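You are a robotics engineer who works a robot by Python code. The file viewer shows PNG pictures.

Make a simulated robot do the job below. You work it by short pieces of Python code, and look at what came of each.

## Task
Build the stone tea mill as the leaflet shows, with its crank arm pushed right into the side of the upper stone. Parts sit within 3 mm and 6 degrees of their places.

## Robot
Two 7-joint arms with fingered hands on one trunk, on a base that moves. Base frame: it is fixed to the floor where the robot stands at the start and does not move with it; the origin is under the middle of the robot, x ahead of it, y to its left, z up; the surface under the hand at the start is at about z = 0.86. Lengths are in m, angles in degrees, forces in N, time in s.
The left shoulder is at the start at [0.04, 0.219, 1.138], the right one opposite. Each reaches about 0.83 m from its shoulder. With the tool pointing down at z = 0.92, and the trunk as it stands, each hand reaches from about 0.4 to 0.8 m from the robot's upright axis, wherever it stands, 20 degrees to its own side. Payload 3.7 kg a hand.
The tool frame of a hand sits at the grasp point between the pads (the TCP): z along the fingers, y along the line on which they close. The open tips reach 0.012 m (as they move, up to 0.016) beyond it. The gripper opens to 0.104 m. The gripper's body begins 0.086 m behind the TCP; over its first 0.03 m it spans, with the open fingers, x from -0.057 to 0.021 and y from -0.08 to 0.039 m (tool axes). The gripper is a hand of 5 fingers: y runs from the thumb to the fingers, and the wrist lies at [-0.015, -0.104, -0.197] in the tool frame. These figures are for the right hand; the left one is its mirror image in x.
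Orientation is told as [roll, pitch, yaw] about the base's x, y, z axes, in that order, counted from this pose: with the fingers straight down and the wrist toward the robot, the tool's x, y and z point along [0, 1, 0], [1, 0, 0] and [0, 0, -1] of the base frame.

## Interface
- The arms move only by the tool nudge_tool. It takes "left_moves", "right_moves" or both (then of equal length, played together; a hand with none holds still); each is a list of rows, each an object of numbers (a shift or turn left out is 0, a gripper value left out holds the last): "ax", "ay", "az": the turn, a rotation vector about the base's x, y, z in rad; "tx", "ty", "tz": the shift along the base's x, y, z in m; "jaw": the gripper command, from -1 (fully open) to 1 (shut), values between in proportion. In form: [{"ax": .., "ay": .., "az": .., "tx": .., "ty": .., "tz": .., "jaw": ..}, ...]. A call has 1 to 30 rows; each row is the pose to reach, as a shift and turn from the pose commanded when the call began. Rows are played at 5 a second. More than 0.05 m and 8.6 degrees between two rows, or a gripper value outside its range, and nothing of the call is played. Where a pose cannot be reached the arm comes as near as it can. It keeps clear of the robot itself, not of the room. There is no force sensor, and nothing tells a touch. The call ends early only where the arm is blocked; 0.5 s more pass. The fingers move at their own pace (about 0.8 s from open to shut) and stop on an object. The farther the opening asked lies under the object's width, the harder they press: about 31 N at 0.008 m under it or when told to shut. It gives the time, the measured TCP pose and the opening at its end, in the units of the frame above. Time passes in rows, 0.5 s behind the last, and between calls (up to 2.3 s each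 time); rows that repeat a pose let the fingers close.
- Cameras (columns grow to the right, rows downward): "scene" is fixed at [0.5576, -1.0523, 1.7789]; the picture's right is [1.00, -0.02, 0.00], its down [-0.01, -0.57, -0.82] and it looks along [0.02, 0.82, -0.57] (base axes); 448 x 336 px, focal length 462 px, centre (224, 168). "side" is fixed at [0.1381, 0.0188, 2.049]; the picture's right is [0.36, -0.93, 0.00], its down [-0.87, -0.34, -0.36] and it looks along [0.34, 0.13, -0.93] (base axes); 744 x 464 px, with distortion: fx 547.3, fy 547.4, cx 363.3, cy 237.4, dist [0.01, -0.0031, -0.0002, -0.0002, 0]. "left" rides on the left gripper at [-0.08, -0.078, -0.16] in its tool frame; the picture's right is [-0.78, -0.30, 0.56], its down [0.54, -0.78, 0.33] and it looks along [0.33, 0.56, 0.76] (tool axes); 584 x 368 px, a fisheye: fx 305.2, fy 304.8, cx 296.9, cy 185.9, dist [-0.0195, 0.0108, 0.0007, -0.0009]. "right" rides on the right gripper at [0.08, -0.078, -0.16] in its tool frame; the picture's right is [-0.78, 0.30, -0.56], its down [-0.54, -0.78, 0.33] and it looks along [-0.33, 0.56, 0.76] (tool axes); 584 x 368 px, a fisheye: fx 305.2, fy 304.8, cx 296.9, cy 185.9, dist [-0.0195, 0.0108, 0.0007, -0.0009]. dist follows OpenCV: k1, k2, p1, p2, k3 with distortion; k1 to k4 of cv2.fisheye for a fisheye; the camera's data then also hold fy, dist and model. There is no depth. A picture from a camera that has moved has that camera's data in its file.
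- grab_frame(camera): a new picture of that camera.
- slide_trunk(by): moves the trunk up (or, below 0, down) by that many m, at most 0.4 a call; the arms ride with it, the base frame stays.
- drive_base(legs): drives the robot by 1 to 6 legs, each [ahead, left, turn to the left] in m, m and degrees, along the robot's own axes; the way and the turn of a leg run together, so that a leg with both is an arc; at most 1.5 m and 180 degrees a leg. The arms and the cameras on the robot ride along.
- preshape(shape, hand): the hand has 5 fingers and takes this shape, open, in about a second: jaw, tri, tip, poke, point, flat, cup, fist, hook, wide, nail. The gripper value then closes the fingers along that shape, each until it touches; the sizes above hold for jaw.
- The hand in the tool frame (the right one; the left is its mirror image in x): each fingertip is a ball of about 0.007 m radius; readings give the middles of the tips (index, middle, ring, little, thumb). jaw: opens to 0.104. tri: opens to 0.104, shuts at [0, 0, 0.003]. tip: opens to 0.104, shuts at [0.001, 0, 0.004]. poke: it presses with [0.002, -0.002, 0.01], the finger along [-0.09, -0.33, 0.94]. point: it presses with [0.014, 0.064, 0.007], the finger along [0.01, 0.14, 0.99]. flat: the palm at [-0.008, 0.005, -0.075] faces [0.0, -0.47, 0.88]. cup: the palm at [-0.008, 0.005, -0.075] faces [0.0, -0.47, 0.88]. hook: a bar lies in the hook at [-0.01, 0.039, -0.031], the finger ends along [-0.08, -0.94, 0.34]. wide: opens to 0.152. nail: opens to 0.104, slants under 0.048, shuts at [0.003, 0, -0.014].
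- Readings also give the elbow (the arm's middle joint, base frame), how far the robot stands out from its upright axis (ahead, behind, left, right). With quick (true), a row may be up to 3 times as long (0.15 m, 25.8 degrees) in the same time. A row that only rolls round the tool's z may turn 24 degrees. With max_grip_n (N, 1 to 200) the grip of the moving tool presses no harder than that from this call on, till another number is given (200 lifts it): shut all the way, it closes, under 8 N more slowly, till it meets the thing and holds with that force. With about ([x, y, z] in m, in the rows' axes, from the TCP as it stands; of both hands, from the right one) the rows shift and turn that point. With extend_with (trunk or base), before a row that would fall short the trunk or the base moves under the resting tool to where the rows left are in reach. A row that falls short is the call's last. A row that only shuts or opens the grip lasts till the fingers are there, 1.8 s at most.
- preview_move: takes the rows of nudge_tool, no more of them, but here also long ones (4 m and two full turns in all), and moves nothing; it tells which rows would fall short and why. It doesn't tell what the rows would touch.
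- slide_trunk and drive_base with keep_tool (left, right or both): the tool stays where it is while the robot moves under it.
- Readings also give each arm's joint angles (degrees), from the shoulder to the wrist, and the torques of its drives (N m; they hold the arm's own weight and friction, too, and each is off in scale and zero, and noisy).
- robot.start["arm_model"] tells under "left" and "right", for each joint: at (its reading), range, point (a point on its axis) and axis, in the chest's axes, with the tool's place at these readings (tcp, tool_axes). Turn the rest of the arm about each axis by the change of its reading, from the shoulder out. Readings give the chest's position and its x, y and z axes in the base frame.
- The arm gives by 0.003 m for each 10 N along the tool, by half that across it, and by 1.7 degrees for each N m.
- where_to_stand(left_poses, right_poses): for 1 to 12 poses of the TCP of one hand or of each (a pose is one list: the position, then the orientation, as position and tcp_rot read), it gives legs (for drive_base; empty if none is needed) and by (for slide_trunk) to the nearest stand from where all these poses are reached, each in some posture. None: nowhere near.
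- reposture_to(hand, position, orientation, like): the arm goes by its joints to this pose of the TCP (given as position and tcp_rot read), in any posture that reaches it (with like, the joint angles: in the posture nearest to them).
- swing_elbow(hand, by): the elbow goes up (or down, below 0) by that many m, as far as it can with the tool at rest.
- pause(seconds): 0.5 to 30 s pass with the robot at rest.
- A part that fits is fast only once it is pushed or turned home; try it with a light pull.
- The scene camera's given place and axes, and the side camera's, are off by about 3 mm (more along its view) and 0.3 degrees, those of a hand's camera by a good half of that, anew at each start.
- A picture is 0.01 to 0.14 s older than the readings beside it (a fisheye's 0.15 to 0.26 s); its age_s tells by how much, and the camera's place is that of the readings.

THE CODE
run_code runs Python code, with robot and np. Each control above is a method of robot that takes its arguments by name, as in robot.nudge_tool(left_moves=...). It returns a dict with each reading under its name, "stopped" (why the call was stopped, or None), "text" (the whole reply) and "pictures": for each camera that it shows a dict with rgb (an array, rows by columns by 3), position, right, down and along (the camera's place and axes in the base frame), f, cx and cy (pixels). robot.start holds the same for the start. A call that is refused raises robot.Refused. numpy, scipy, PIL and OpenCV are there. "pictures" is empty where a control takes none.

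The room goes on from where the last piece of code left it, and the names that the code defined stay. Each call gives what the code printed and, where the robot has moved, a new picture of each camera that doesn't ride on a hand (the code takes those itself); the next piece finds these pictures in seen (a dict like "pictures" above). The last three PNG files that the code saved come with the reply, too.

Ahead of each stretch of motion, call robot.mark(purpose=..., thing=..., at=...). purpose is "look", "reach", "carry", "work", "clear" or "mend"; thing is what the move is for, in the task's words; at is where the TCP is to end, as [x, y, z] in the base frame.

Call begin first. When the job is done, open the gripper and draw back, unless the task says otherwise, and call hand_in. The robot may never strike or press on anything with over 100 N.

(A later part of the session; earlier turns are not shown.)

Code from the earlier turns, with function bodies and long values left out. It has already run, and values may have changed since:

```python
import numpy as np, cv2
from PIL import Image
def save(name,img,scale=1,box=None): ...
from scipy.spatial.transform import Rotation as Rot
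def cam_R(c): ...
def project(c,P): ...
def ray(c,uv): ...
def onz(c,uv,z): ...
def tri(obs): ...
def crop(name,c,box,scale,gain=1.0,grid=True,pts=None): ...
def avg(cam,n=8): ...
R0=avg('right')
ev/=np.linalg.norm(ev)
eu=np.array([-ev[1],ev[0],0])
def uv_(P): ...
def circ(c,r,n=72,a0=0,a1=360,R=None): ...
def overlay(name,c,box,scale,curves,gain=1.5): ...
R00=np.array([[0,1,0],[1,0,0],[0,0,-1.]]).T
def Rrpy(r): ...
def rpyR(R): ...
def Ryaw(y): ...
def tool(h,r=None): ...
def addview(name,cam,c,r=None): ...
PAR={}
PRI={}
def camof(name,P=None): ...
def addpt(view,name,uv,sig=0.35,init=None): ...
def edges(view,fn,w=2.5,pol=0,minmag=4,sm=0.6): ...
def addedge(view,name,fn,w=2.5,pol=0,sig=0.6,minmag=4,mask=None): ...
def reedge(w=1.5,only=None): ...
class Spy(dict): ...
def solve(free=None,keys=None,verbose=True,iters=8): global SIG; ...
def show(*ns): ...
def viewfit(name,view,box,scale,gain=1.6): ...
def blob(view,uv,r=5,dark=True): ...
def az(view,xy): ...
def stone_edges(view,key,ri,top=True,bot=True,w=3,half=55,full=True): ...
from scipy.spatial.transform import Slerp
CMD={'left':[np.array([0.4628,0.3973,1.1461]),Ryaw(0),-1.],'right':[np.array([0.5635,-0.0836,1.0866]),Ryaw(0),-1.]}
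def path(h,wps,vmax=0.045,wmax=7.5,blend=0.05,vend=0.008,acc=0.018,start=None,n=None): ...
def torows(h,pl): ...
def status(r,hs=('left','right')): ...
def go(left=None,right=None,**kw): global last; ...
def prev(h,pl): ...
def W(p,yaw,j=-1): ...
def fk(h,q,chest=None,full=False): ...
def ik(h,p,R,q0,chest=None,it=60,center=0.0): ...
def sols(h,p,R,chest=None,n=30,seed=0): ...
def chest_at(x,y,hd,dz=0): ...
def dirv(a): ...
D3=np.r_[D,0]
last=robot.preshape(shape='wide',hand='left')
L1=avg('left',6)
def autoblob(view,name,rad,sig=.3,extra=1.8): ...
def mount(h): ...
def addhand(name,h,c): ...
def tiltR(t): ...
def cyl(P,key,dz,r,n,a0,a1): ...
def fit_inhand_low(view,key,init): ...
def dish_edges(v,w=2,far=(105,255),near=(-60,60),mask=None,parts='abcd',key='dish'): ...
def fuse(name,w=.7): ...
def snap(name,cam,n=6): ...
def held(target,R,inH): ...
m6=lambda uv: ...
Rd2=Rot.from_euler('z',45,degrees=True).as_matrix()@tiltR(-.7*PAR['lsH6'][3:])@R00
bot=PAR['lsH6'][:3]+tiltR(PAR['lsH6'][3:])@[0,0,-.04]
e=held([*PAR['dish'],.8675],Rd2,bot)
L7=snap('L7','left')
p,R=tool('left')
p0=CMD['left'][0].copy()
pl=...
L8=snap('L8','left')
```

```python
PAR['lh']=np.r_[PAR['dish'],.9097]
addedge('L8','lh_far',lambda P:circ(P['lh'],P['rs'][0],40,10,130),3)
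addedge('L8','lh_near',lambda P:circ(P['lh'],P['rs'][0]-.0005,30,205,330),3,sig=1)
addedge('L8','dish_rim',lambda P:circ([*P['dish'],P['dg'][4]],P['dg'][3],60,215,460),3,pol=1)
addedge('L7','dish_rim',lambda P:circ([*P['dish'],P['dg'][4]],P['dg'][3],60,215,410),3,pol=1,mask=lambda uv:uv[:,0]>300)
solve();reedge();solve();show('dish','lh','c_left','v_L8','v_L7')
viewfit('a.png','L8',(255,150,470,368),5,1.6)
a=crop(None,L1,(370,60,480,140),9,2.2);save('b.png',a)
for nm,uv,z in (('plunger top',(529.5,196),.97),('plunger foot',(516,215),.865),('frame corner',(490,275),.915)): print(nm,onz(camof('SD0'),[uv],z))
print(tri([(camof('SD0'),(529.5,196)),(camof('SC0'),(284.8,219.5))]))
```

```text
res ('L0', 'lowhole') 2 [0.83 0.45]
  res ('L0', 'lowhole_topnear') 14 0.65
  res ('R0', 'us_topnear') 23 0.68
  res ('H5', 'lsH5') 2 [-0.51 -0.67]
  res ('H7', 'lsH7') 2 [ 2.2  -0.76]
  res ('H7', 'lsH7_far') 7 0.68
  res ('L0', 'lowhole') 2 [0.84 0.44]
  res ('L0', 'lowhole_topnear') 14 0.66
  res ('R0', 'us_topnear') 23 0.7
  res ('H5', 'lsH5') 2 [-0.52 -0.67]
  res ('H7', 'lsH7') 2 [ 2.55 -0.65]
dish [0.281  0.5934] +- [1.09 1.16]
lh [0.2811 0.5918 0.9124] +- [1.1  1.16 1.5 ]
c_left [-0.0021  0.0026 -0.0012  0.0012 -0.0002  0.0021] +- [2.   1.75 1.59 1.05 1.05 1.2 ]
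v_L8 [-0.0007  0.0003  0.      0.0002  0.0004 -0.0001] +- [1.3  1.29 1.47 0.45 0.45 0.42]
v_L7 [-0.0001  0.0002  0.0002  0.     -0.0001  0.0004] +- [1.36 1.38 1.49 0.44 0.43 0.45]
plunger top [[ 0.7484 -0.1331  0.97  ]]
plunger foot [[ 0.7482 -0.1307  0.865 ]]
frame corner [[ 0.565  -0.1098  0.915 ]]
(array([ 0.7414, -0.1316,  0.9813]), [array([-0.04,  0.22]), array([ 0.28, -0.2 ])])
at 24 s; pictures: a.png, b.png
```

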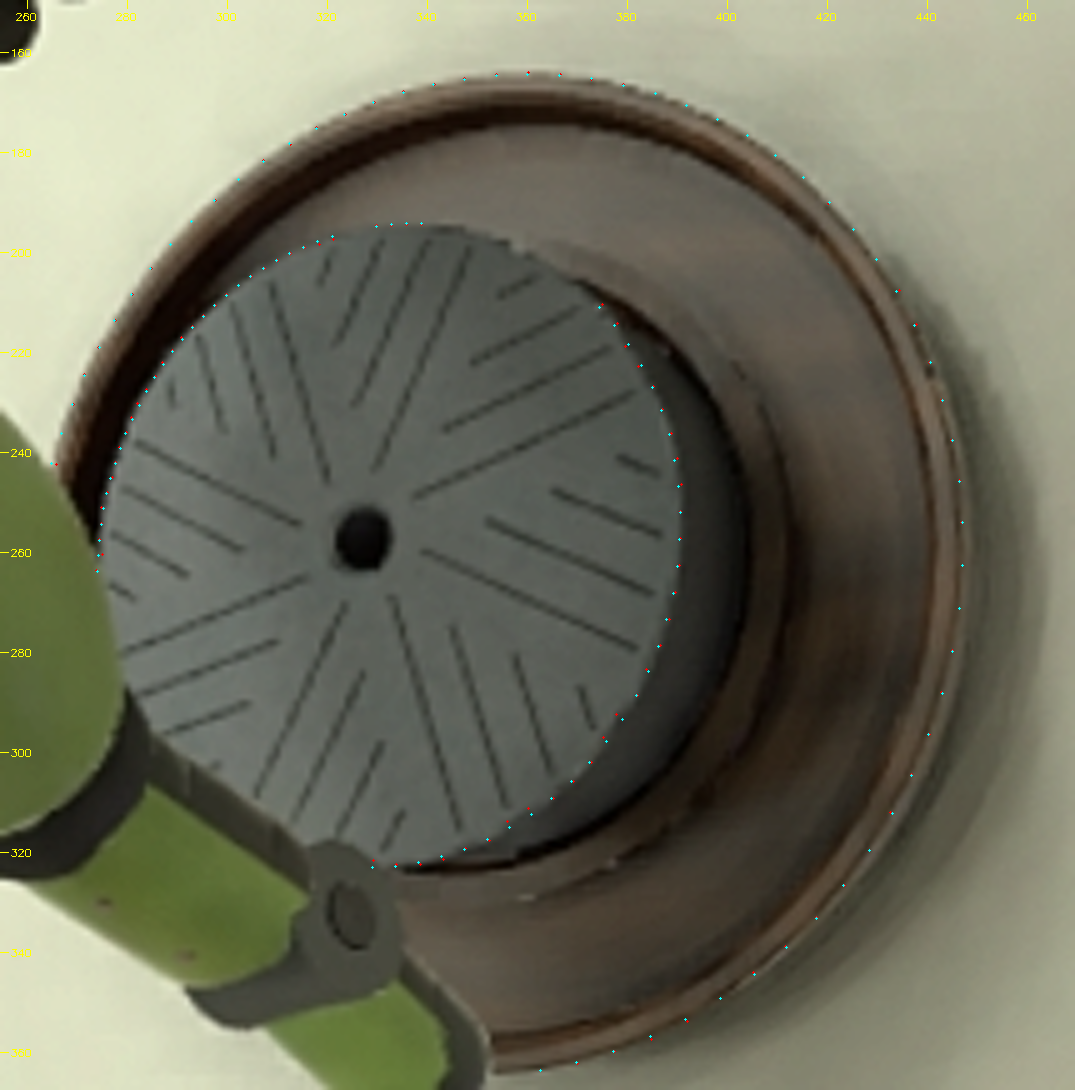

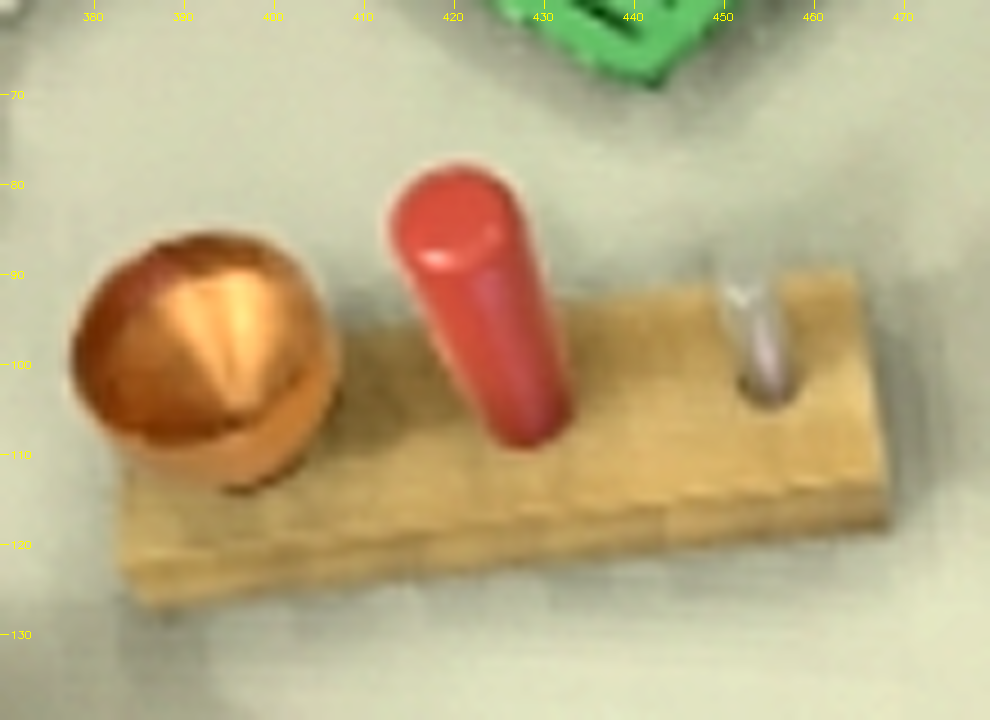

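```python
qr=np.array(last['right_joint angles'])
def stand(u,v,hd): p=u*eu+v*ev;return chest_at(p[0],p[1],hd)
def track(h,q,poses,ch):
    out=[]
    p0,R0_=fk(h,q,ch)
    for p,R in poses:
        sl=Slerp([0,1],Rot.from_matrix([R0_,R]))
        for t in np.linspace(0,1,8)[1:]: q,e,pts=ik(h,p0+(np.array(p)-p0)*t,sl(t).as_matrix(),q,ch,it=16,center=.15)
        p0,R0_=np.array(p),R;out.append((np.round(q),round(e,3),np.round(pts[3],2)))
    return out
for u,v,hd in ((-.15,.03,10),(-.2,.03,22.6),(-.25,.03,22.6),(-.3,.03,22.6),(-.35,.03,22.6),(-.2,.03,0),(-.3,.03,0)):
    print(u,v,hd,track('right',qr,[([.772,-.273,.98],Ryaw(53.5)),([.772,-.273,.866],Ryaw(53.5))],stand(u,v,hd)))
print()
for u,v,hd in ((.187,.01,45),(.15,.03,45),(.2,.03,22.6),(.25,.03,22.6),(.3,.03,22.6),(.25,.03,35)):
    ch=stand(u,v,hd);print(u,v,hd)
    for o in track('right',qr,[(D3+.15*dirv(195)+[0,0,.95],Ryaw(105)),(D3+.095*dirv(195)+[0,0,.95],Ryaw(105)),([.645,-.028,1.05],Ryaw(10)),([.645,-.028,.92],Ryaw(10)),(D3+.095*dirv(195)+[0,0,1.0],Ryaw(80))],ch): print('    ',o)
```

```text
-0.15 0.03 10 [(array([  86.,   36.,  -69.,   51.,  -86.,   70., -171.]), np.float64(0.218), array([ 0.46, -0.46,  1.13])), (array([  73.,   34.,  -64.,   48.,  -89.,   62., -171.]), np.float64(0.251), array([ 0.45, -0.45,  1.06]))]
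-0.2 0.03 22.6 [(array([  85.,   60.,  -75.,   78.,  -86.,   64., -171.]), np.float64(0.123), array([ 0.49, -0.54,  1.13])), (array([  69.,   58.,  -71.,   77.,  -90.,   52., -171.]), np.float64(0.143), array([ 0.49, -0.54,  1.08]))]
-0.25 0.03 22.6 [(array([  89.,   57.,  -81.,   84.,  -89.,   61., -171.]), np.float64(0.073), array([ 0.52, -0.57,  1.14])), (array([  79.,   57.,  -87.,   83.,  -91.,   46., -171.]), np.float64(0.082), array([ 0.52, -0.57,  1.1 ]))]
-0.3 0.03 22.6 [(array([  92.,   54.,  -86.,   88.,  -92.,   59., -171.]), np.float64(0.024), array([ 0.55, -0.6 ,  1.15])), (array([  85.,   53.,  -97.,   87.,  -96.,   42., -171.]), np.float64(0.02), array([ 0.55, -0.6 ,  1.12]))]
-0.35 0.03 22.6 [(array([  94.,   49.,  -89.,   90.,  -95.,   58., -167.]), np.float64(0.0), array([ 0.58, -0.62,  1.15])), (array([  86.,   48.,  -98.,   89., -102.,   43., -164.]), np.float64(0.0), array([ 0.58, -0.62,  1.12]))]
-0.2 0.03 0 [(array([  88.,   15.,  -71.,   40.,  -86.,   68., -171.]), np.float64(0.22), array([ 0.46, -0.46,  1.13])), (array([  77.,   14.,  -69.,   36.,  -89.,   60., -171.]), np.float64(0.256), array([ 0.45, -0.45,  1.07]))]
-0.3 0.03 0 [(array([  89.,   14.,  -80.,   57.,  -88.,   62., -171.]), np.float64(0.114), array([ 0.5 , -0.55,  1.14])), (array([  80.,   14.,  -85.,   55.,  -90.,   51., -171.]), np.float64(0.131), array([ 0.49, -0.54,  1.08]))]

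0.187 0.01 45
     (array([  98.,   11.,  -97.,  104., -107.,   53., -139.]), np.float64(0.0), array([0.37, 0.24, 1.18]))
     (array([  99.,   15., -100.,   98.,  -99.,   48., -151.]), np.float64(0.0), array([0.38, 0.22, 1.19]))
     (array([  95.,  102.,  -73.,   93., -106.,   78., -155.]), np.float64(0.0), array([ 0.31, -0.2 ,  1.14]))
     (array([  60.,  106.,  -73.,   96., -105.,   45., -144.]), np.float64(0.0), array([ 0.3 , -0.21,  1.18]))
     (array([  95.,   12.,  -85.,  101., -114.,   74., -122.]), np.float64(0.0), array([0.38, 0.24, 1.17]))
0.15 0.03 45
     (array([  98.,    4.,  -97.,   98., -107.,   53., -138.]), np.float64(0.0), array([0.38, 0.24, 1.18]))
     (array([  99.,    8., -100.,   92.,  -99.,   48., -149.]), np.float64(0.0), array([0.39, 0.23, 1.19]))
     (array([  98.,  103.,  -75.,  103., -107.,   81., -148.]), np.float64(0.0), array([ 0.34, -0.24,  1.14]))
     (array([  61.,  108.,  -73.,  106., -111.,   48., -134.]), np.float64(0.0), array([ 0.32, -0.24,  1.18]))
     (array([  98.,    4.,  -88.,   95., -113.,   72., -119.]), np.float64(0.0), array([0.38, 0.24, 1.18]))
0.2 0.03 22.6
     (array([  97.,  -11.,  -95.,   91.,  -98.,   49., -155.]), np.float64(0.0), array([0.32, 0.2 , 1.18]))
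     (array([  95.,   -9.,  -93.,   82.,  -92.,   50., -168.]), np.float64(0.0), array([0.33, 0.19, 1.16]))
     (array([ 106.,   69.,  -92.,   81., -102.,   71., -154.]), np.float64(0.0), array([ 0.3 , -0.21,  1.17]))
     (array([  88.,   71.,  -92.,   85., -109.,   54., -147.]), np.float64(0.0), array([ 0.3 , -0.22,  1.13]))
     (array([ 103.,  -11.,  -91.,   87., -104.,   60., -131.]), np.float64(0.0), array([0.32, 0.2 , 1.21]))
0.25 0.03 22.6
     (array([  98.,   -3.,  -95.,  101., -100.,   49., -152.]), np.float64(0.0), array([0.33, 0.21, 1.18]))
     (array([  96.,   -0.,  -95.,   93.,  -92.,   49., -166.]), np.float64(0.0), array([0.34, 0.2 , 1.17]))
     (array([ 104.,   69.,  -89.,   73., -100.,   70., -164.]), np.float64(0.0), array([ 0.28, -0.17,  1.17]))
     (array([  87.,   72.,  -90.,   76., -103.,   52., -159.]), np.float64(0.0), array([ 0.27, -0.17,  1.13]))
     (array([ 103.,   -2.,  -91.,   98., -105.,   61., -129.]), np.float64(0.0), array([0.33, 0.2 , 1.21]))
0.3 0.03 22.6
     (array([  97.,    6.,  -95.,  111., -101.,   50., -152.]), np.float64(0.0), array([0.33, 0.21, 1.18]))
     (array([  97.,    9.,  -95.,  102.,  -93.,   48., -166.]), np.float64(0.0), array([0.34, 0.2 , 1.17]))
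     (array([ 103.,   68.,  -87.,   61.,  -96.,   69., -171.]), np.float64(0.02), array([ 0.27, -0.11,  1.17]))
     (array([  86.,   71.,  -88.,   65.,  -96.,   51., -171.]), np.float64(0.003), array([ 0.26, -0.13,  1.13]))
     (array([ 102.,    7.,  -90.,  107., -106.,   62., -130.]), np.float64(0.0), array([0.33, 0.2 , 1.2 ]))
0.25 0.03 35
     (array([  98.,   10.,  -96.,  111., -107.,   52., -141.]), np.float64(0.0), array([0.37, 0.23, 1.18]))
     (array([ 100.,   13., -100.,  104.,  -98.,   46., -153.]), np.float64(0.0), array([0.38, 0.22, 1.19]))
     (array([ 100.,   90.,  -80.,   82., -103.,   75., -164.]), np.float64(0.0), array([ 0.29, -0.16,  1.14]))
     (array([  73.,   93.,  -78.,   85., -102.,   50., -158.]), np.float64(0.0), array([ 0.28, -0.17,  1.14]))
     (array([  98.,   11.,  -86.,  108., -112.,   71., -122.]), np.float64(0.0), array([0.37, 0.23, 1.18]))
at 24 s; pictures: none, as the robot has not moved
```

```python
robot.mark(purpose='reach',thing='pin',at=[.622,-.0645,.898])
last=robot.preshape(shape='tri',hand='left');print(last['left_fingertips'])
pinxy=np.array([.6225,-.0645])
p0=CMD['left'][0];CMD['left'][2]=-1.
plL=path('left',[([p0[0]+.02,p0[1]-.04,1.075],Ryaw(40),-.8),([.50,.20,1.08],Ryaw(0),-.2),([pinxy[0]-.01,pinxy[1]+.025,1.05],Ryaw(-27),.2),([*pinxy,.965],Ryaw(-30),.3)],blend=.07)
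plR=path('right',[([.59,-.31,1.02],Ryaw(12))],vmax=.035)
print(len(plL),len(plR))
r=robot.preview_move(left_moves=torows('left',plL),right_moves=torows('right',plR+[plR[-1]]*(len(plL)-len(plR))));print(r['text'])
```

```text
[[-0.0073, 0.0584, 0.0028], [0.0094, 0.0594, 0.0037], [0.0246, -0.006, -0.0493], [0.0366, -0.0089, -0.0559], [0.0, -0.0601, 0.0013]]
22 9
every row is in reach
left fingertips at the last pose, as now bent (base frame): [[0.669, -0.101, 0.962], [0.678, -0.087, 0.961], [0.63, -0.04, 1.015], [0.633, -0.029, 1.021], [0.571, -0.035, 0.964]]
right fingertips at the last pose, as now bent (base frame): [[0.644, -0.293, 1.019], [0.648, -0.309, 1.018], [0.652, -0.326, 1.022], [0.653, -0.341, 1.041], [0.531, -0.323, 1.02]]
at 25 s; pictures: scene, side
```

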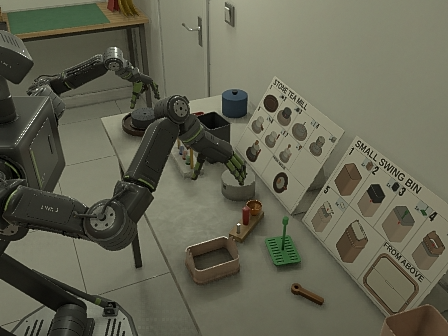

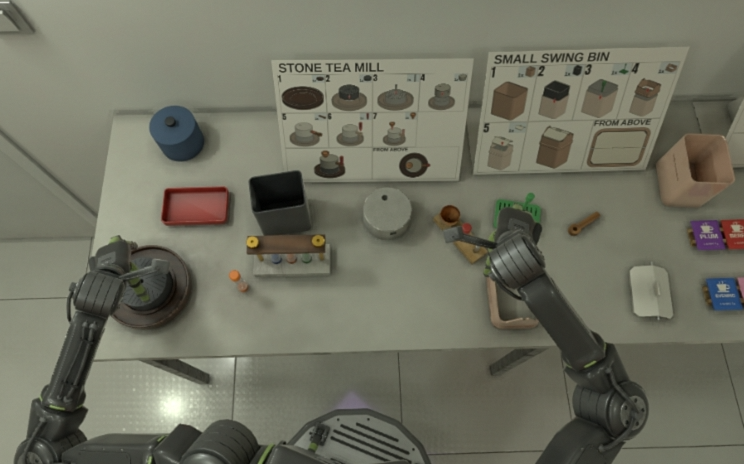

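```python
plL=path('left',[([p0[0]+.02,p0[1]-.04,1.075],Ryaw(35),-.8),([.50,.20,1.08],Ryaw(-22),-.2),([pinxy[0]-.01,pinxy[1]+.025,1.05],Ryaw(-68),.2),([*pinxy,.965],Ryaw(-75),.3)],blend=.07,wmax=8)
print(len(plL))
plR2=plR+[plR[-1]]*(len(plL)-len(plR))
r=robot.preview_move(left_moves=torows('left',plL),right_moves=torows('right',plR2));print(r['text'])
if 'every row' in r['text']:
    go(left=plL,right=plR);print(last['left_fingertips'])
    L9=snap('L9','left');R9=snap('R9','right');SD9=snap('SD9','side');SC9=snap('SC9','scene')
    save('l.png',np.clip(L9['rgb']*1.7,0,255).astype(np.uint8),2);save('r.png',np.clip(R9['rgb']*1.7,0,255).astype(np.uint8),2)
    crop('s.png',SC9,(200,150,290,250),10,1.6)
```

```text
22
every row is in reach
left fingertips at the last pose, as now bent (base frame): [[0.63, -0.123, 0.962], [0.646, -0.12, 0.961], [0.645, -0.053, 1.015], [0.656, -0.047, 1.021], [0.607, -0.007, 0.964]]
right fingertips at the last pose, as now bent (base frame): [[0.644, -0.293, 1.019], [0.648, -0.309, 1.018], [0.652, -0.326, 1.022], [0.653, -0.341, 1.041], [0.531, -0.323, 1.02]]
t 30.9 stopped: None
left [ 0.6208 -0.0651  0.9648] [-0.1, 0.2, -75.0] gap 0.0378 err mm [-1.7 -0.6 -0.2] deg [0.2 0.1 0. ]
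   q [91.2, -1.2, -85.0, 33.9, 111.5, -66.0, -44.5] tau [18.36, 0.18, 3.78, 0.45, 0.56, 0.53, 0.07] elbow [0.3558, 0.1931, 1.1461]
right [ 0.5877 -0.3108  1.0221] [0.1, 0.2, 11.8] gap 0.1037 err mm [-2.3 -0.8  2.1] deg [ 0.1  0.2 -0.2]
   q [75.0, 51.4, -50.9, 86.7, -112.5, 80.7, -164.2] tau [15.48, 2.29, 6.97, 1.66, -0.07, -0.65, 0.14] elbow [0.2435, -0.4573, 1.0969]
[[-0.0092, 0.0253, 0.0038], [0.0087, 0.0263, 0.0037], [0.0249, -0.0076, -0.0547], [0.0357, -0.008, -0.0619], [-0.0007, -0.0269, 0.0029]]
at 31 s; pictures: scene, side, l.png, r.png, s.png
```

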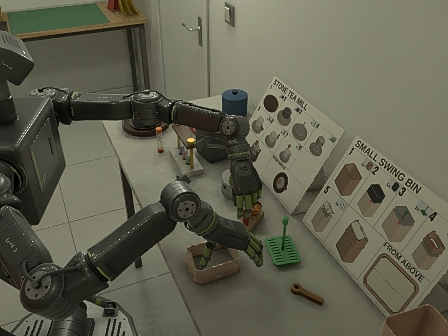

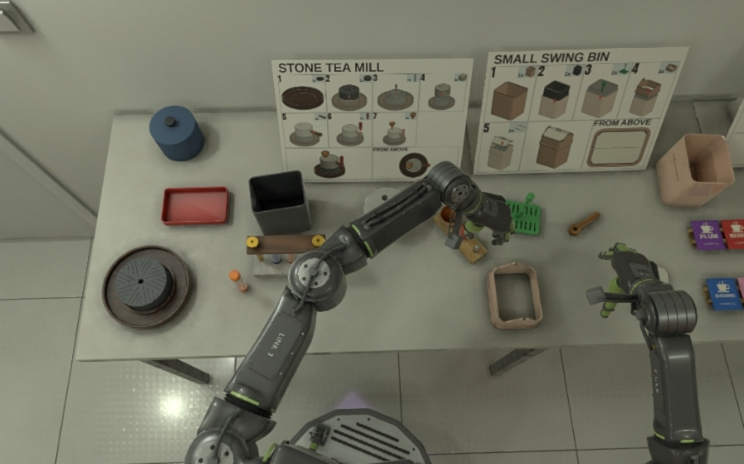

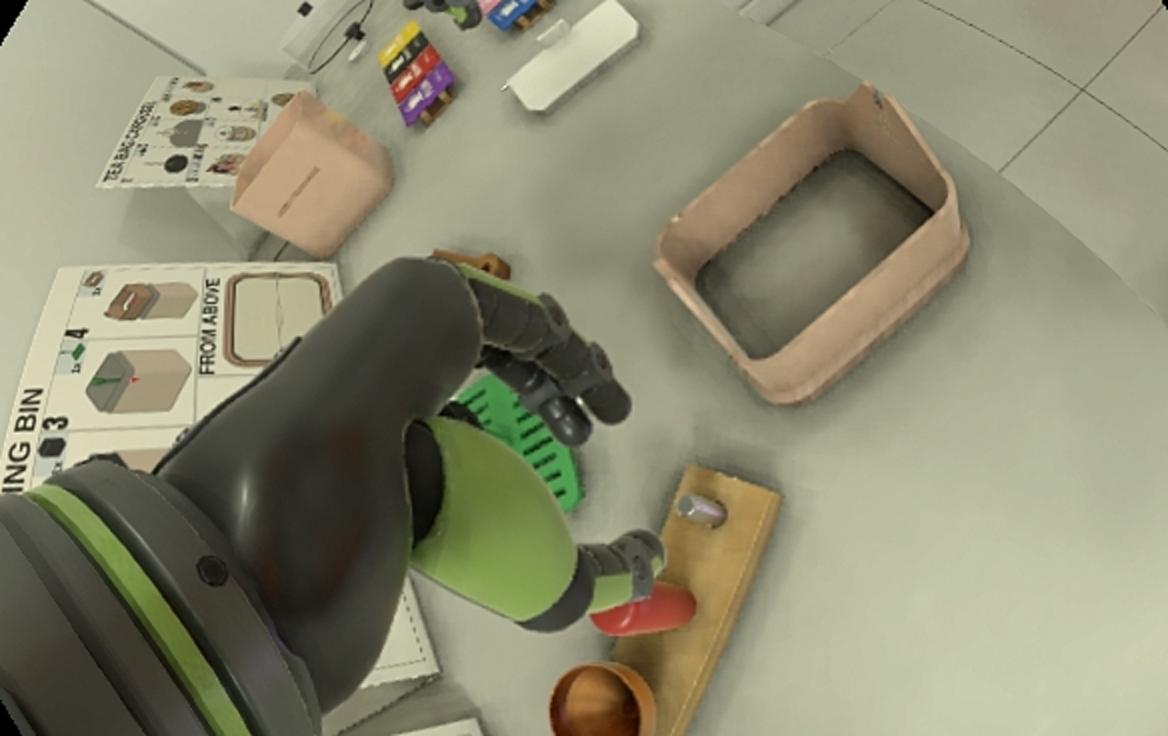

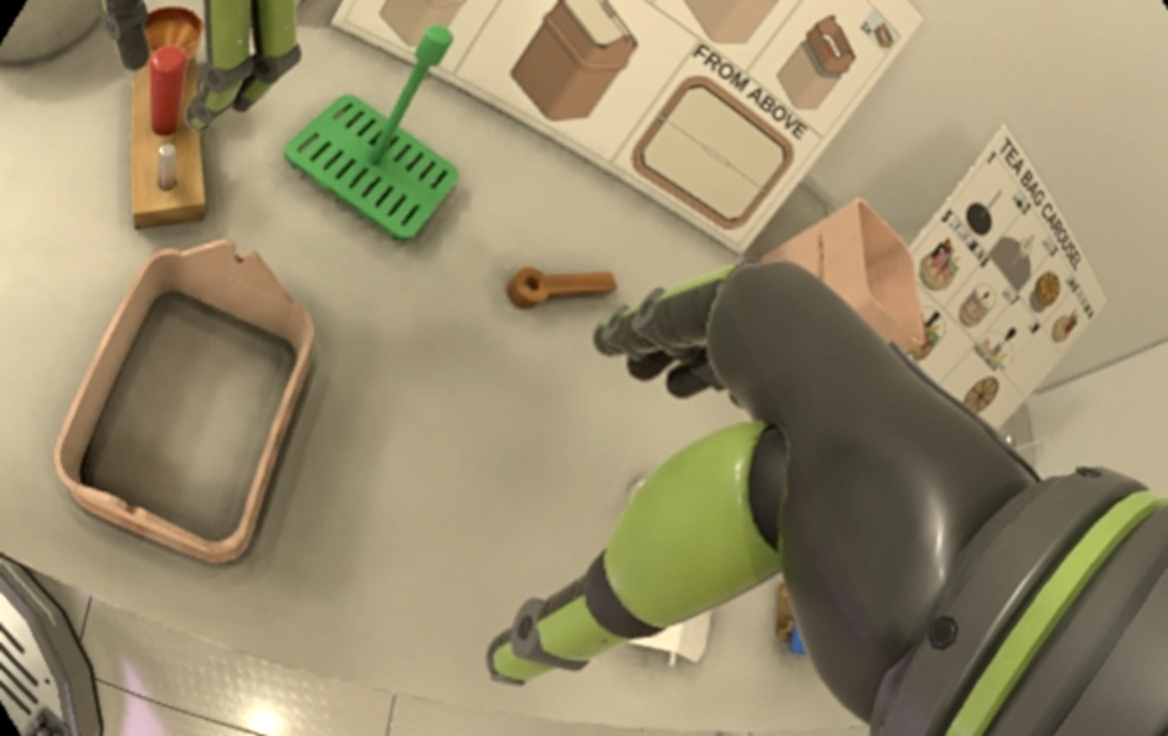

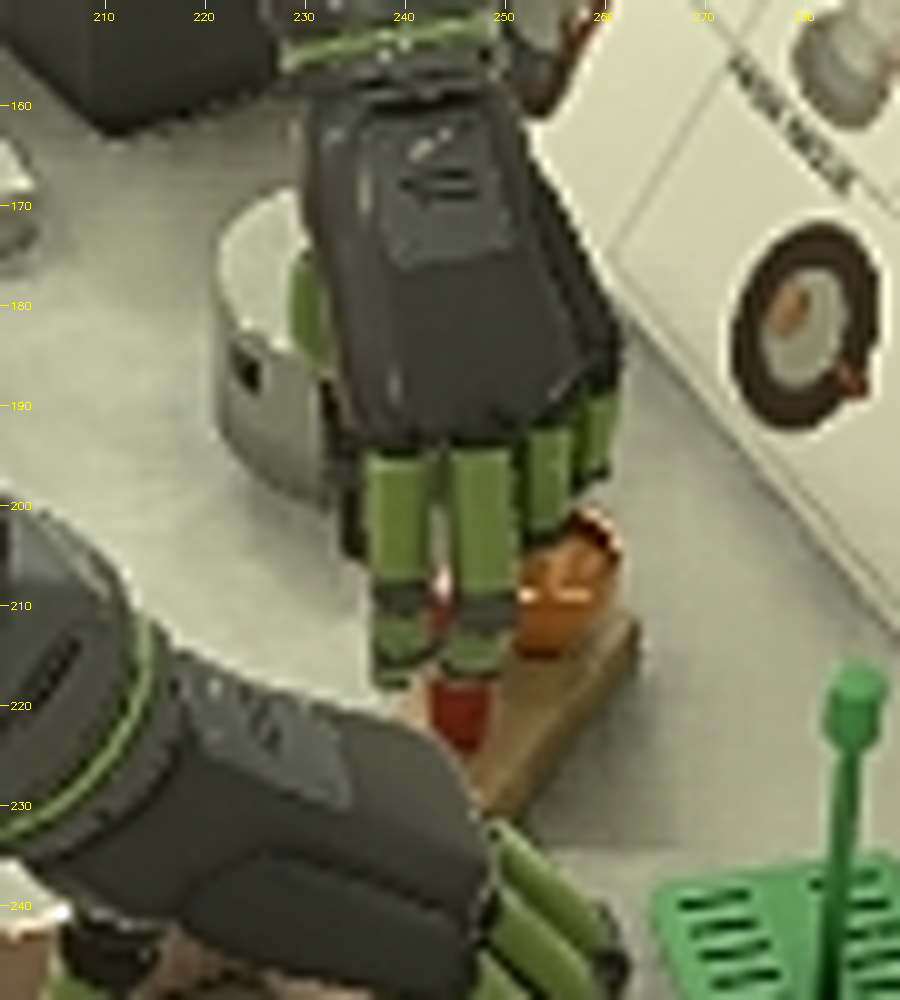

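```python
a=crop(None,L9,(325,225,395,295),11,1.8);b=crop(None,R9,(55,55,125,125),11,1.8)
Image.fromarray(np.hstack([a,b])).save('a.png')
a=crop(None,R0,(175,190,235,250),12,1.8);b=crop(None,SD9,(440,210,500,270),12,1.6)
Image.fromarray(np.hstack([a,b])).save('b.png')
crop('c.png',R9,(240,115,320,170),14,1.8)
```

```text
at 31 s; pictures: a.png, b.png, c.png
```

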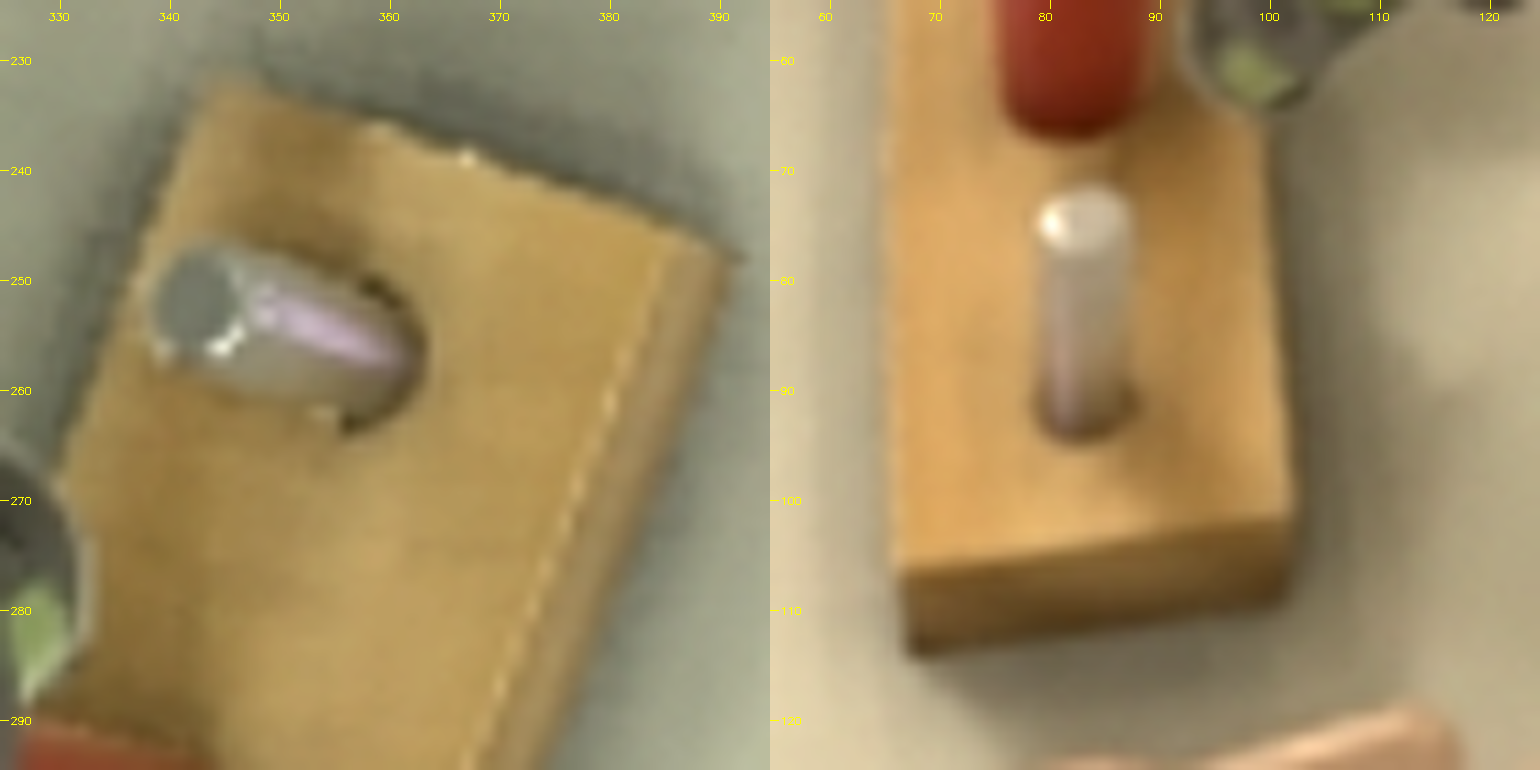

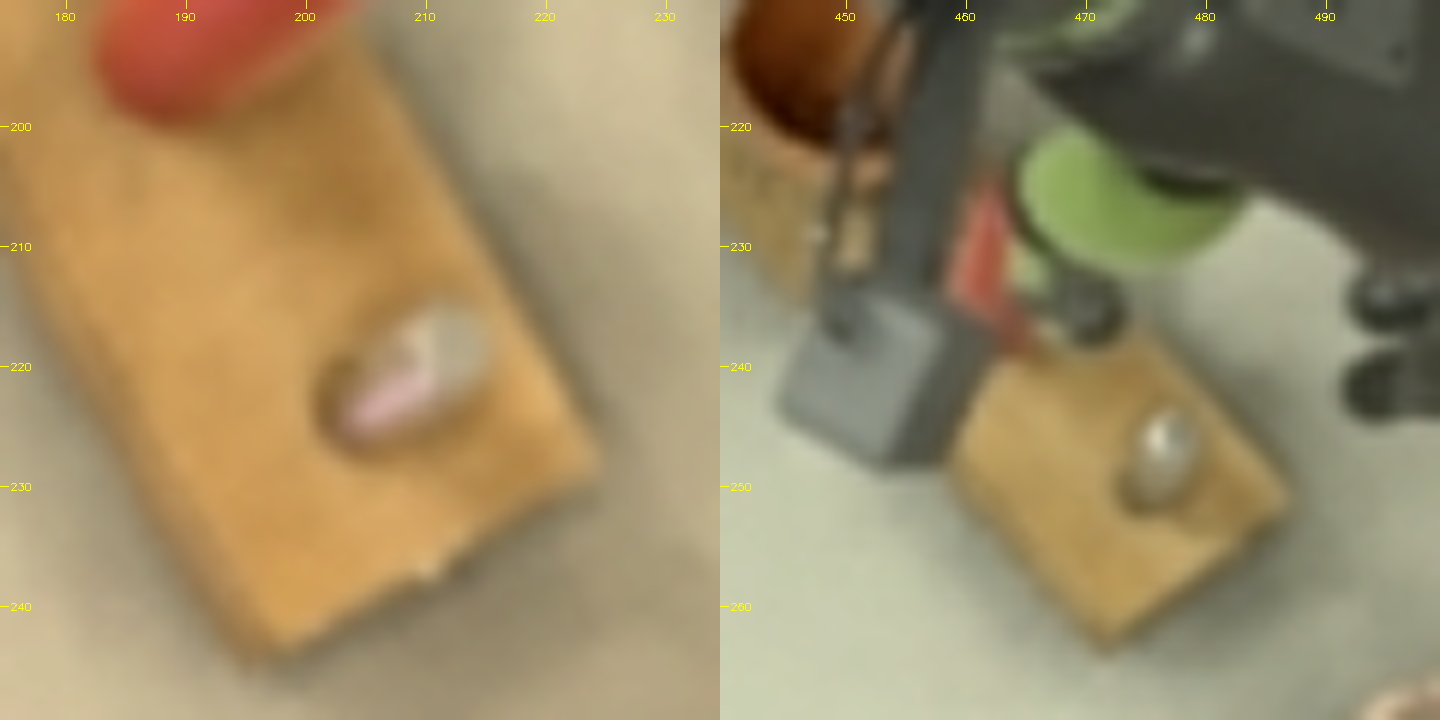

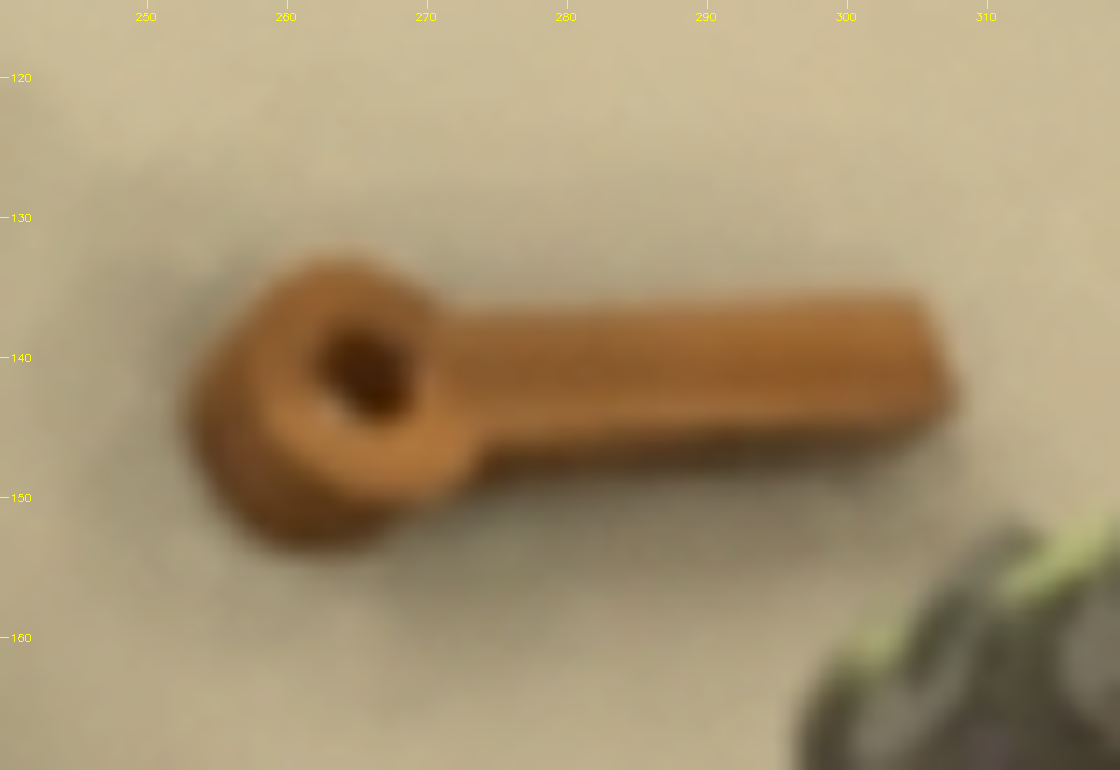

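```python
for v,t,b in (('L9',(342.5,251.6),(356.9,256.8)),('R9',(83.1,74.5),(82.95,91.3)),('R0',(212.2,217.8),(205.2,223.3)),('SD9',(476.6,245.8),(475.3,249.9)),('L1',(451.9,90.9),(454.8,102.3))):
    addpt(v,'pintop',t,.45,[.622,-.0645,.905]);addpt(v,'pinfoot',b,.45,[.622,-.0645,.876])
addpt('SC0','pintop',(238.3,223.9),.5)
addpt('R9','eye',blob('R9',(265.7,141.2),4.5),.3)
addpt('SD9','eye',blob('SD9',(574.7,228.3),3),.3)
autoblob('SD9','lh',.005,.3);autoblob('SC9','socket',.005,.5,1)
for v,t in (('R0',(201,179)),('SD0',(466.3,227.5)),('L1',(420.1,83.6)),('L0',(545.6,21.5))): addpt(v,'htop',t,.6,[.6446,-.0277,.934])
solve();show('pintop','pinfoot','htop','eye','lh','c_left','c_right','v_L9','v_R9')
p,R=tool('left');print('in hand frame: pin',R00@R.T@(PAR['pintop']-p),'handle',R00@R.T@(PAR['htop']-p))
tips=np.array(last['left_fingertips'])@R.T+p
a=crop(None,R9,(30,0,170,100),6,1.8,pts=project(camof('R9'),tips));b=crop(None,L9,(230,180,370,320),5,1.8,pts=project(camof('L9'),tips))
save('a.png',a);save('b.png',b)
```

```text
SD9 lh [140.5 281. ] d [-0.21  0.  ]
SC9 socket [224.2 186.7] d [-0.01 -0.05]
  res ('L0', 'lowhole') 2 [0.7  0.38]
  res ('L0', 'lowhole_topnear') 14 0.67
  res ('R0', 'us_topnear') 23 0.66
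  res ('H5', 'lsH5') 2 [-0.52 -0.69]
  res ('H7', 'lsH7') 2 [ 2.55 -0.66]
  res ('SD9', 'pinfoot') 2 [-0.68  0.62]
pintop [ 0.6203 -0.0642  0.9068] +- [0.81 0.78 1.56]
pinfoot [ 0.6206 -0.0643  0.8763] +- [0.87 0.8  1.76]
htop [ 0.6435 -0.0274  0.9325] +- [1.43 0.96 2.26]
eye [ 0.7573 -0.264   0.8733] +- [1.19 1.04 1.77]
lh [0.2789 0.5908 0.9133] +- [0.8  0.88 1.46]
c_left [-0.0023  0.0037 -0.0007  0.0008  0.0017  0.001 ] +- [1.92 1.69 1.49 0.87 0.83 1.05]
c_right [-0.0015  0.0005  0.0009 -0.0013  0.0013 -0.0004] +- [2.19 2.33 1.93 1.06 1.07 1.25]
v_L9 [-0.0007 -0.0009  0.0003 -0.0006  0.0005 -0.    ] +- [1.45 1.45 1.5  0.55 0.55 0.6 ]
v_R9 [ 0.     -0.0004  0.0002 -0.0002 -0.0001  0.0001] +- [1.35 1.35 1.39 0.54 0.53 0.57]
in hand frame: pin [-0.0008 -0.0002 -0.058 ] handle [-0.0305  0.0318 -0.0324]
at 31 s; pictures: a.png, b.png
```

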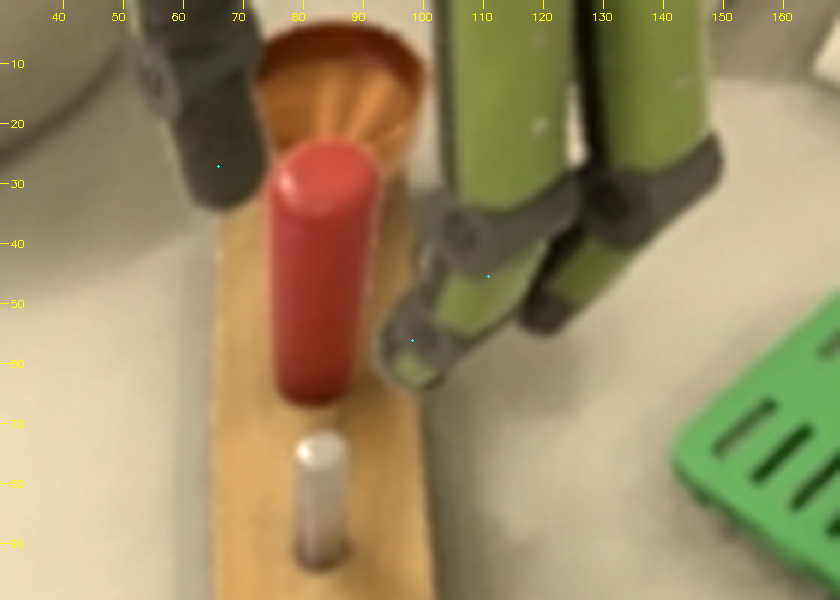

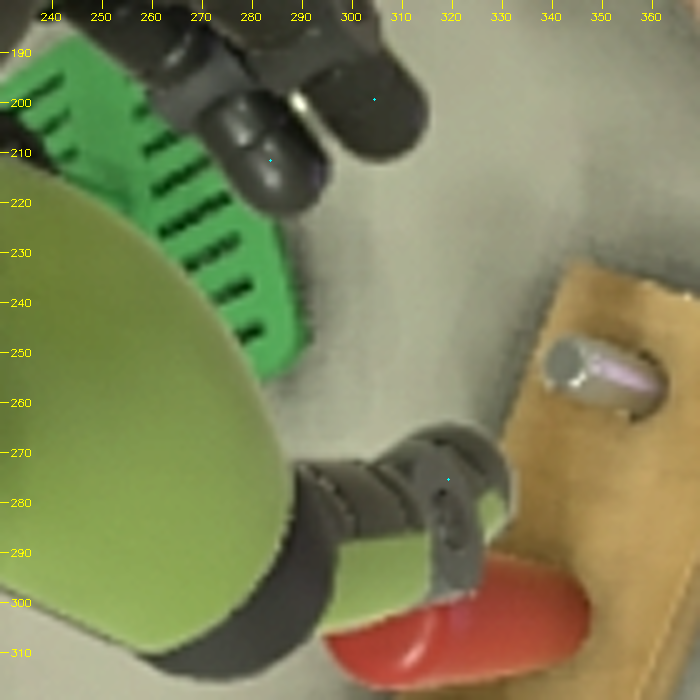

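```python
Rp=Ryaw(-75)
gp=held([*PAR['pintop'][:2],.9035],Rp,[.002,0,0]);print(gp)
robot.mark(purpose='reach',thing='pin',at=gp.tolist())
go(left=path('left',[(gp+[.001,0,.02],Rp,.45),(gp+[.001,0,0],Rp,.55)],vmax=.02,vend=.003,acc=.006))
print(last['left_fingertips'])
L10=snap('L10','left');R10=snap('R10','right')
p,R=tool('left');tips=np.array(last['left_fingertips'])@R.T+p
print('pin in hand frame',R00@R.T@(PAR['pintop']-p))
a=crop(None,R10,(30,10,150,130),7,1.8,pts=project(camof('R10'),tips));b=crop(None,L10,(250,180,370,300),7,1.8,pts=project(camof('L10'),[PAR['pintop'],PAR['pinfoot']]))
Image.fromarray(np.hstack([a,b])).save('a.png')
```

```text
[ 0.6198 -0.0623  0.9035]
t 32.5 stopped: None
left [ 0.6221 -0.062   0.9036] [-0.1, 0.2, -75.0] gap 0.0238 err mm [1.3 0.3 0.1] deg [0.2 0.1 0. ]
   q [85.4, -0.5, -86.5, 34.9, 110.4, -60.9, -46.9] tau [18.29, 0.57, 3.6, 1.0, 0.53, 0.66, 0.16] elbow [0.3558, 0.1926, 1.1175]
[[-0.009, 0.0176, 0.0034], [0.0085, 0.0174, 0.0043], [0.0249, -0.0076, -0.0547], [0.0374, -0.0081, -0.0619], [0.0004, -0.0189, 0.0029]]
pin in hand frame [ 0.0016 -0.0023  0.0032]
at 33 s; pictures: scene, side, a.png
```

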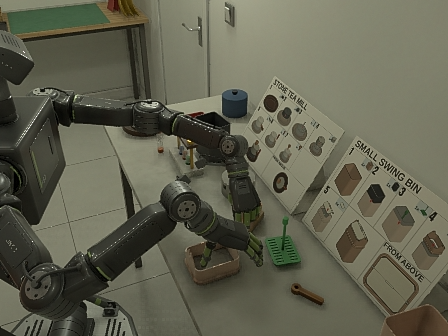

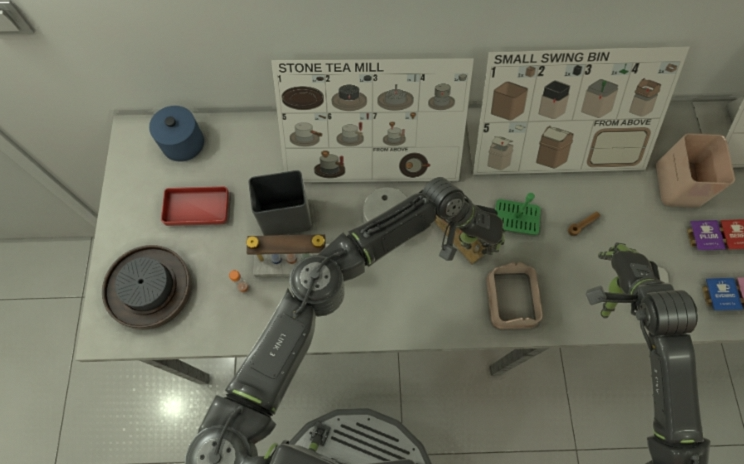

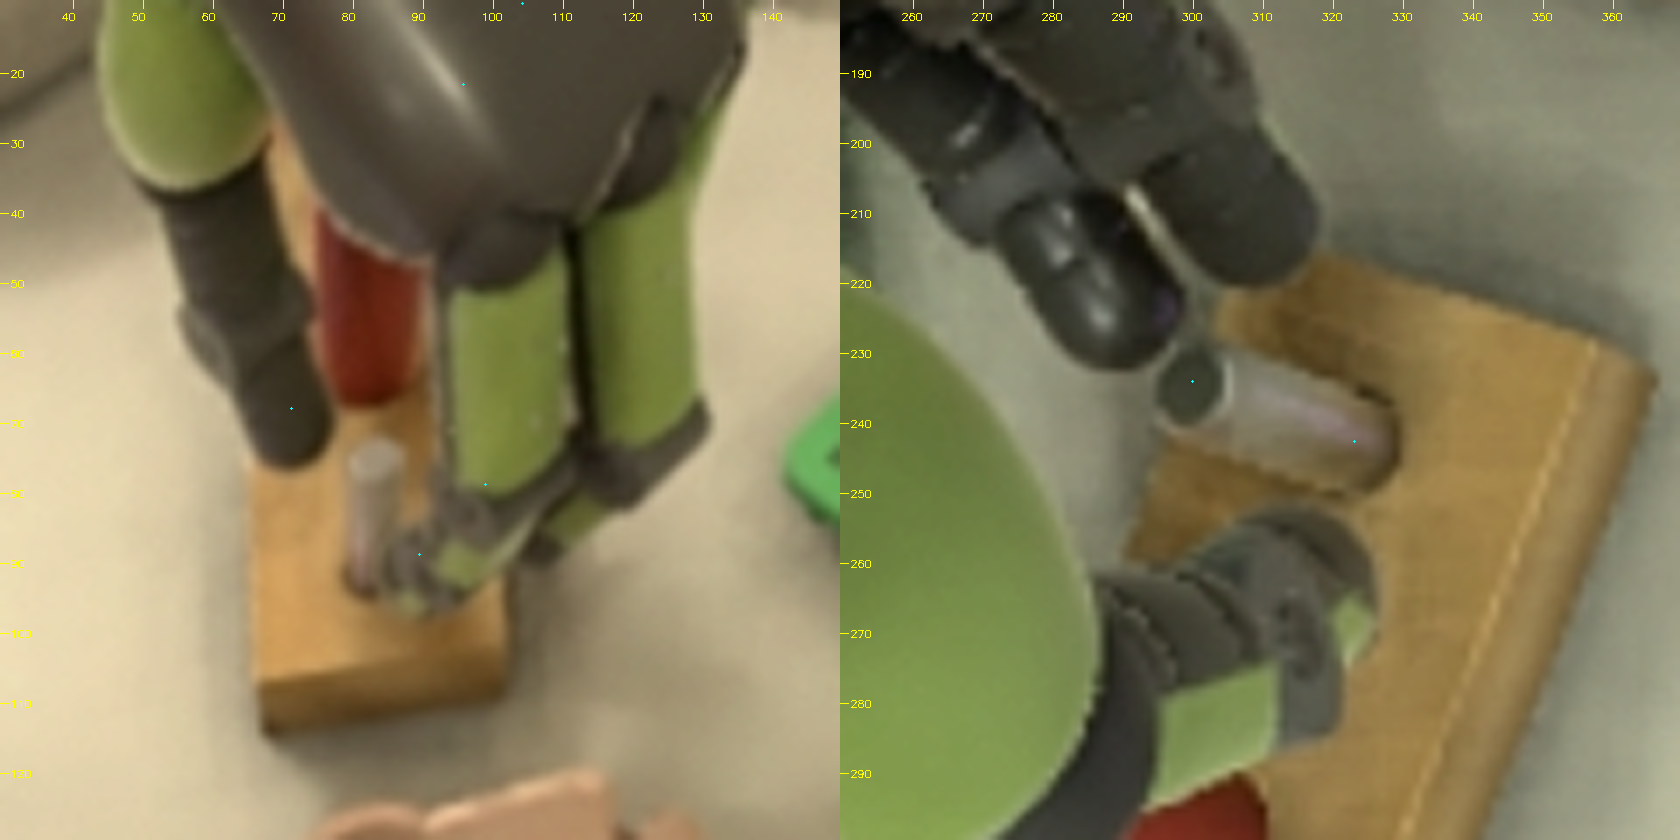

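```python
addpt('L10','pintop',(299.7,233.9),.45);addpt('L10','pinfoot',(322.3,242.6),.5)
p1=CMD['left'][0]+[-.0021,-.0004,-.0005]
go(left=[(p1,Rp,.55),(p1,Rp,.6),(p1,Rp,1.)],max_grip_n=10)
print(last['left_fingertips'])
L11=snap('L11','left');R11=snap('R11','right')
p,R=tool('left');tips=np.array(last['left_fingertips'])@R.T+p
print('pin in hand frame',R00@R.T@(PAR['pintop']-p))
a=crop(None,R11,(30,10,150,130),7,1.8,pts=project(camof('R11'),[PAR['pintop'],PAR['pinfoot']]));b=crop(None,L11,(250,180,370,300),7,1.8,pts=project(camof('L11'),[PAR['pintop'],PAR['pinfoot']]))
Image.fromarray(np.hstack([a,b])).save('a.png')
```

```text
t 34.3 stopped: None
left [ 0.6193 -0.0634  0.903 ] [-0.1, 0.2, -75.0] gap 0.0034 err mm [ 0.6 -0.7  0. ] deg [0.2 0.1 0. ]
   q [85.3, 0.2, -86.7, 36.6, 110.0, -60.4, -45.8] tau [18.17, 0.28, 3.74, 1.05, 0.57, 0.57, 0.08] elbow [0.3559, 0.2006, 1.1122]
[[-0.0092, 0.006, 0.0029], [0.0096, 0.0078, 0.0045], [0.0245, -0.0069, -0.0555], [0.0364, -0.0074, -0.0633], [-0.0011, -0.0102, 0.003]]
pin in hand frame [0.001  0.0007 0.0038]
at 34 s; pictures: scene, side, a.png
```

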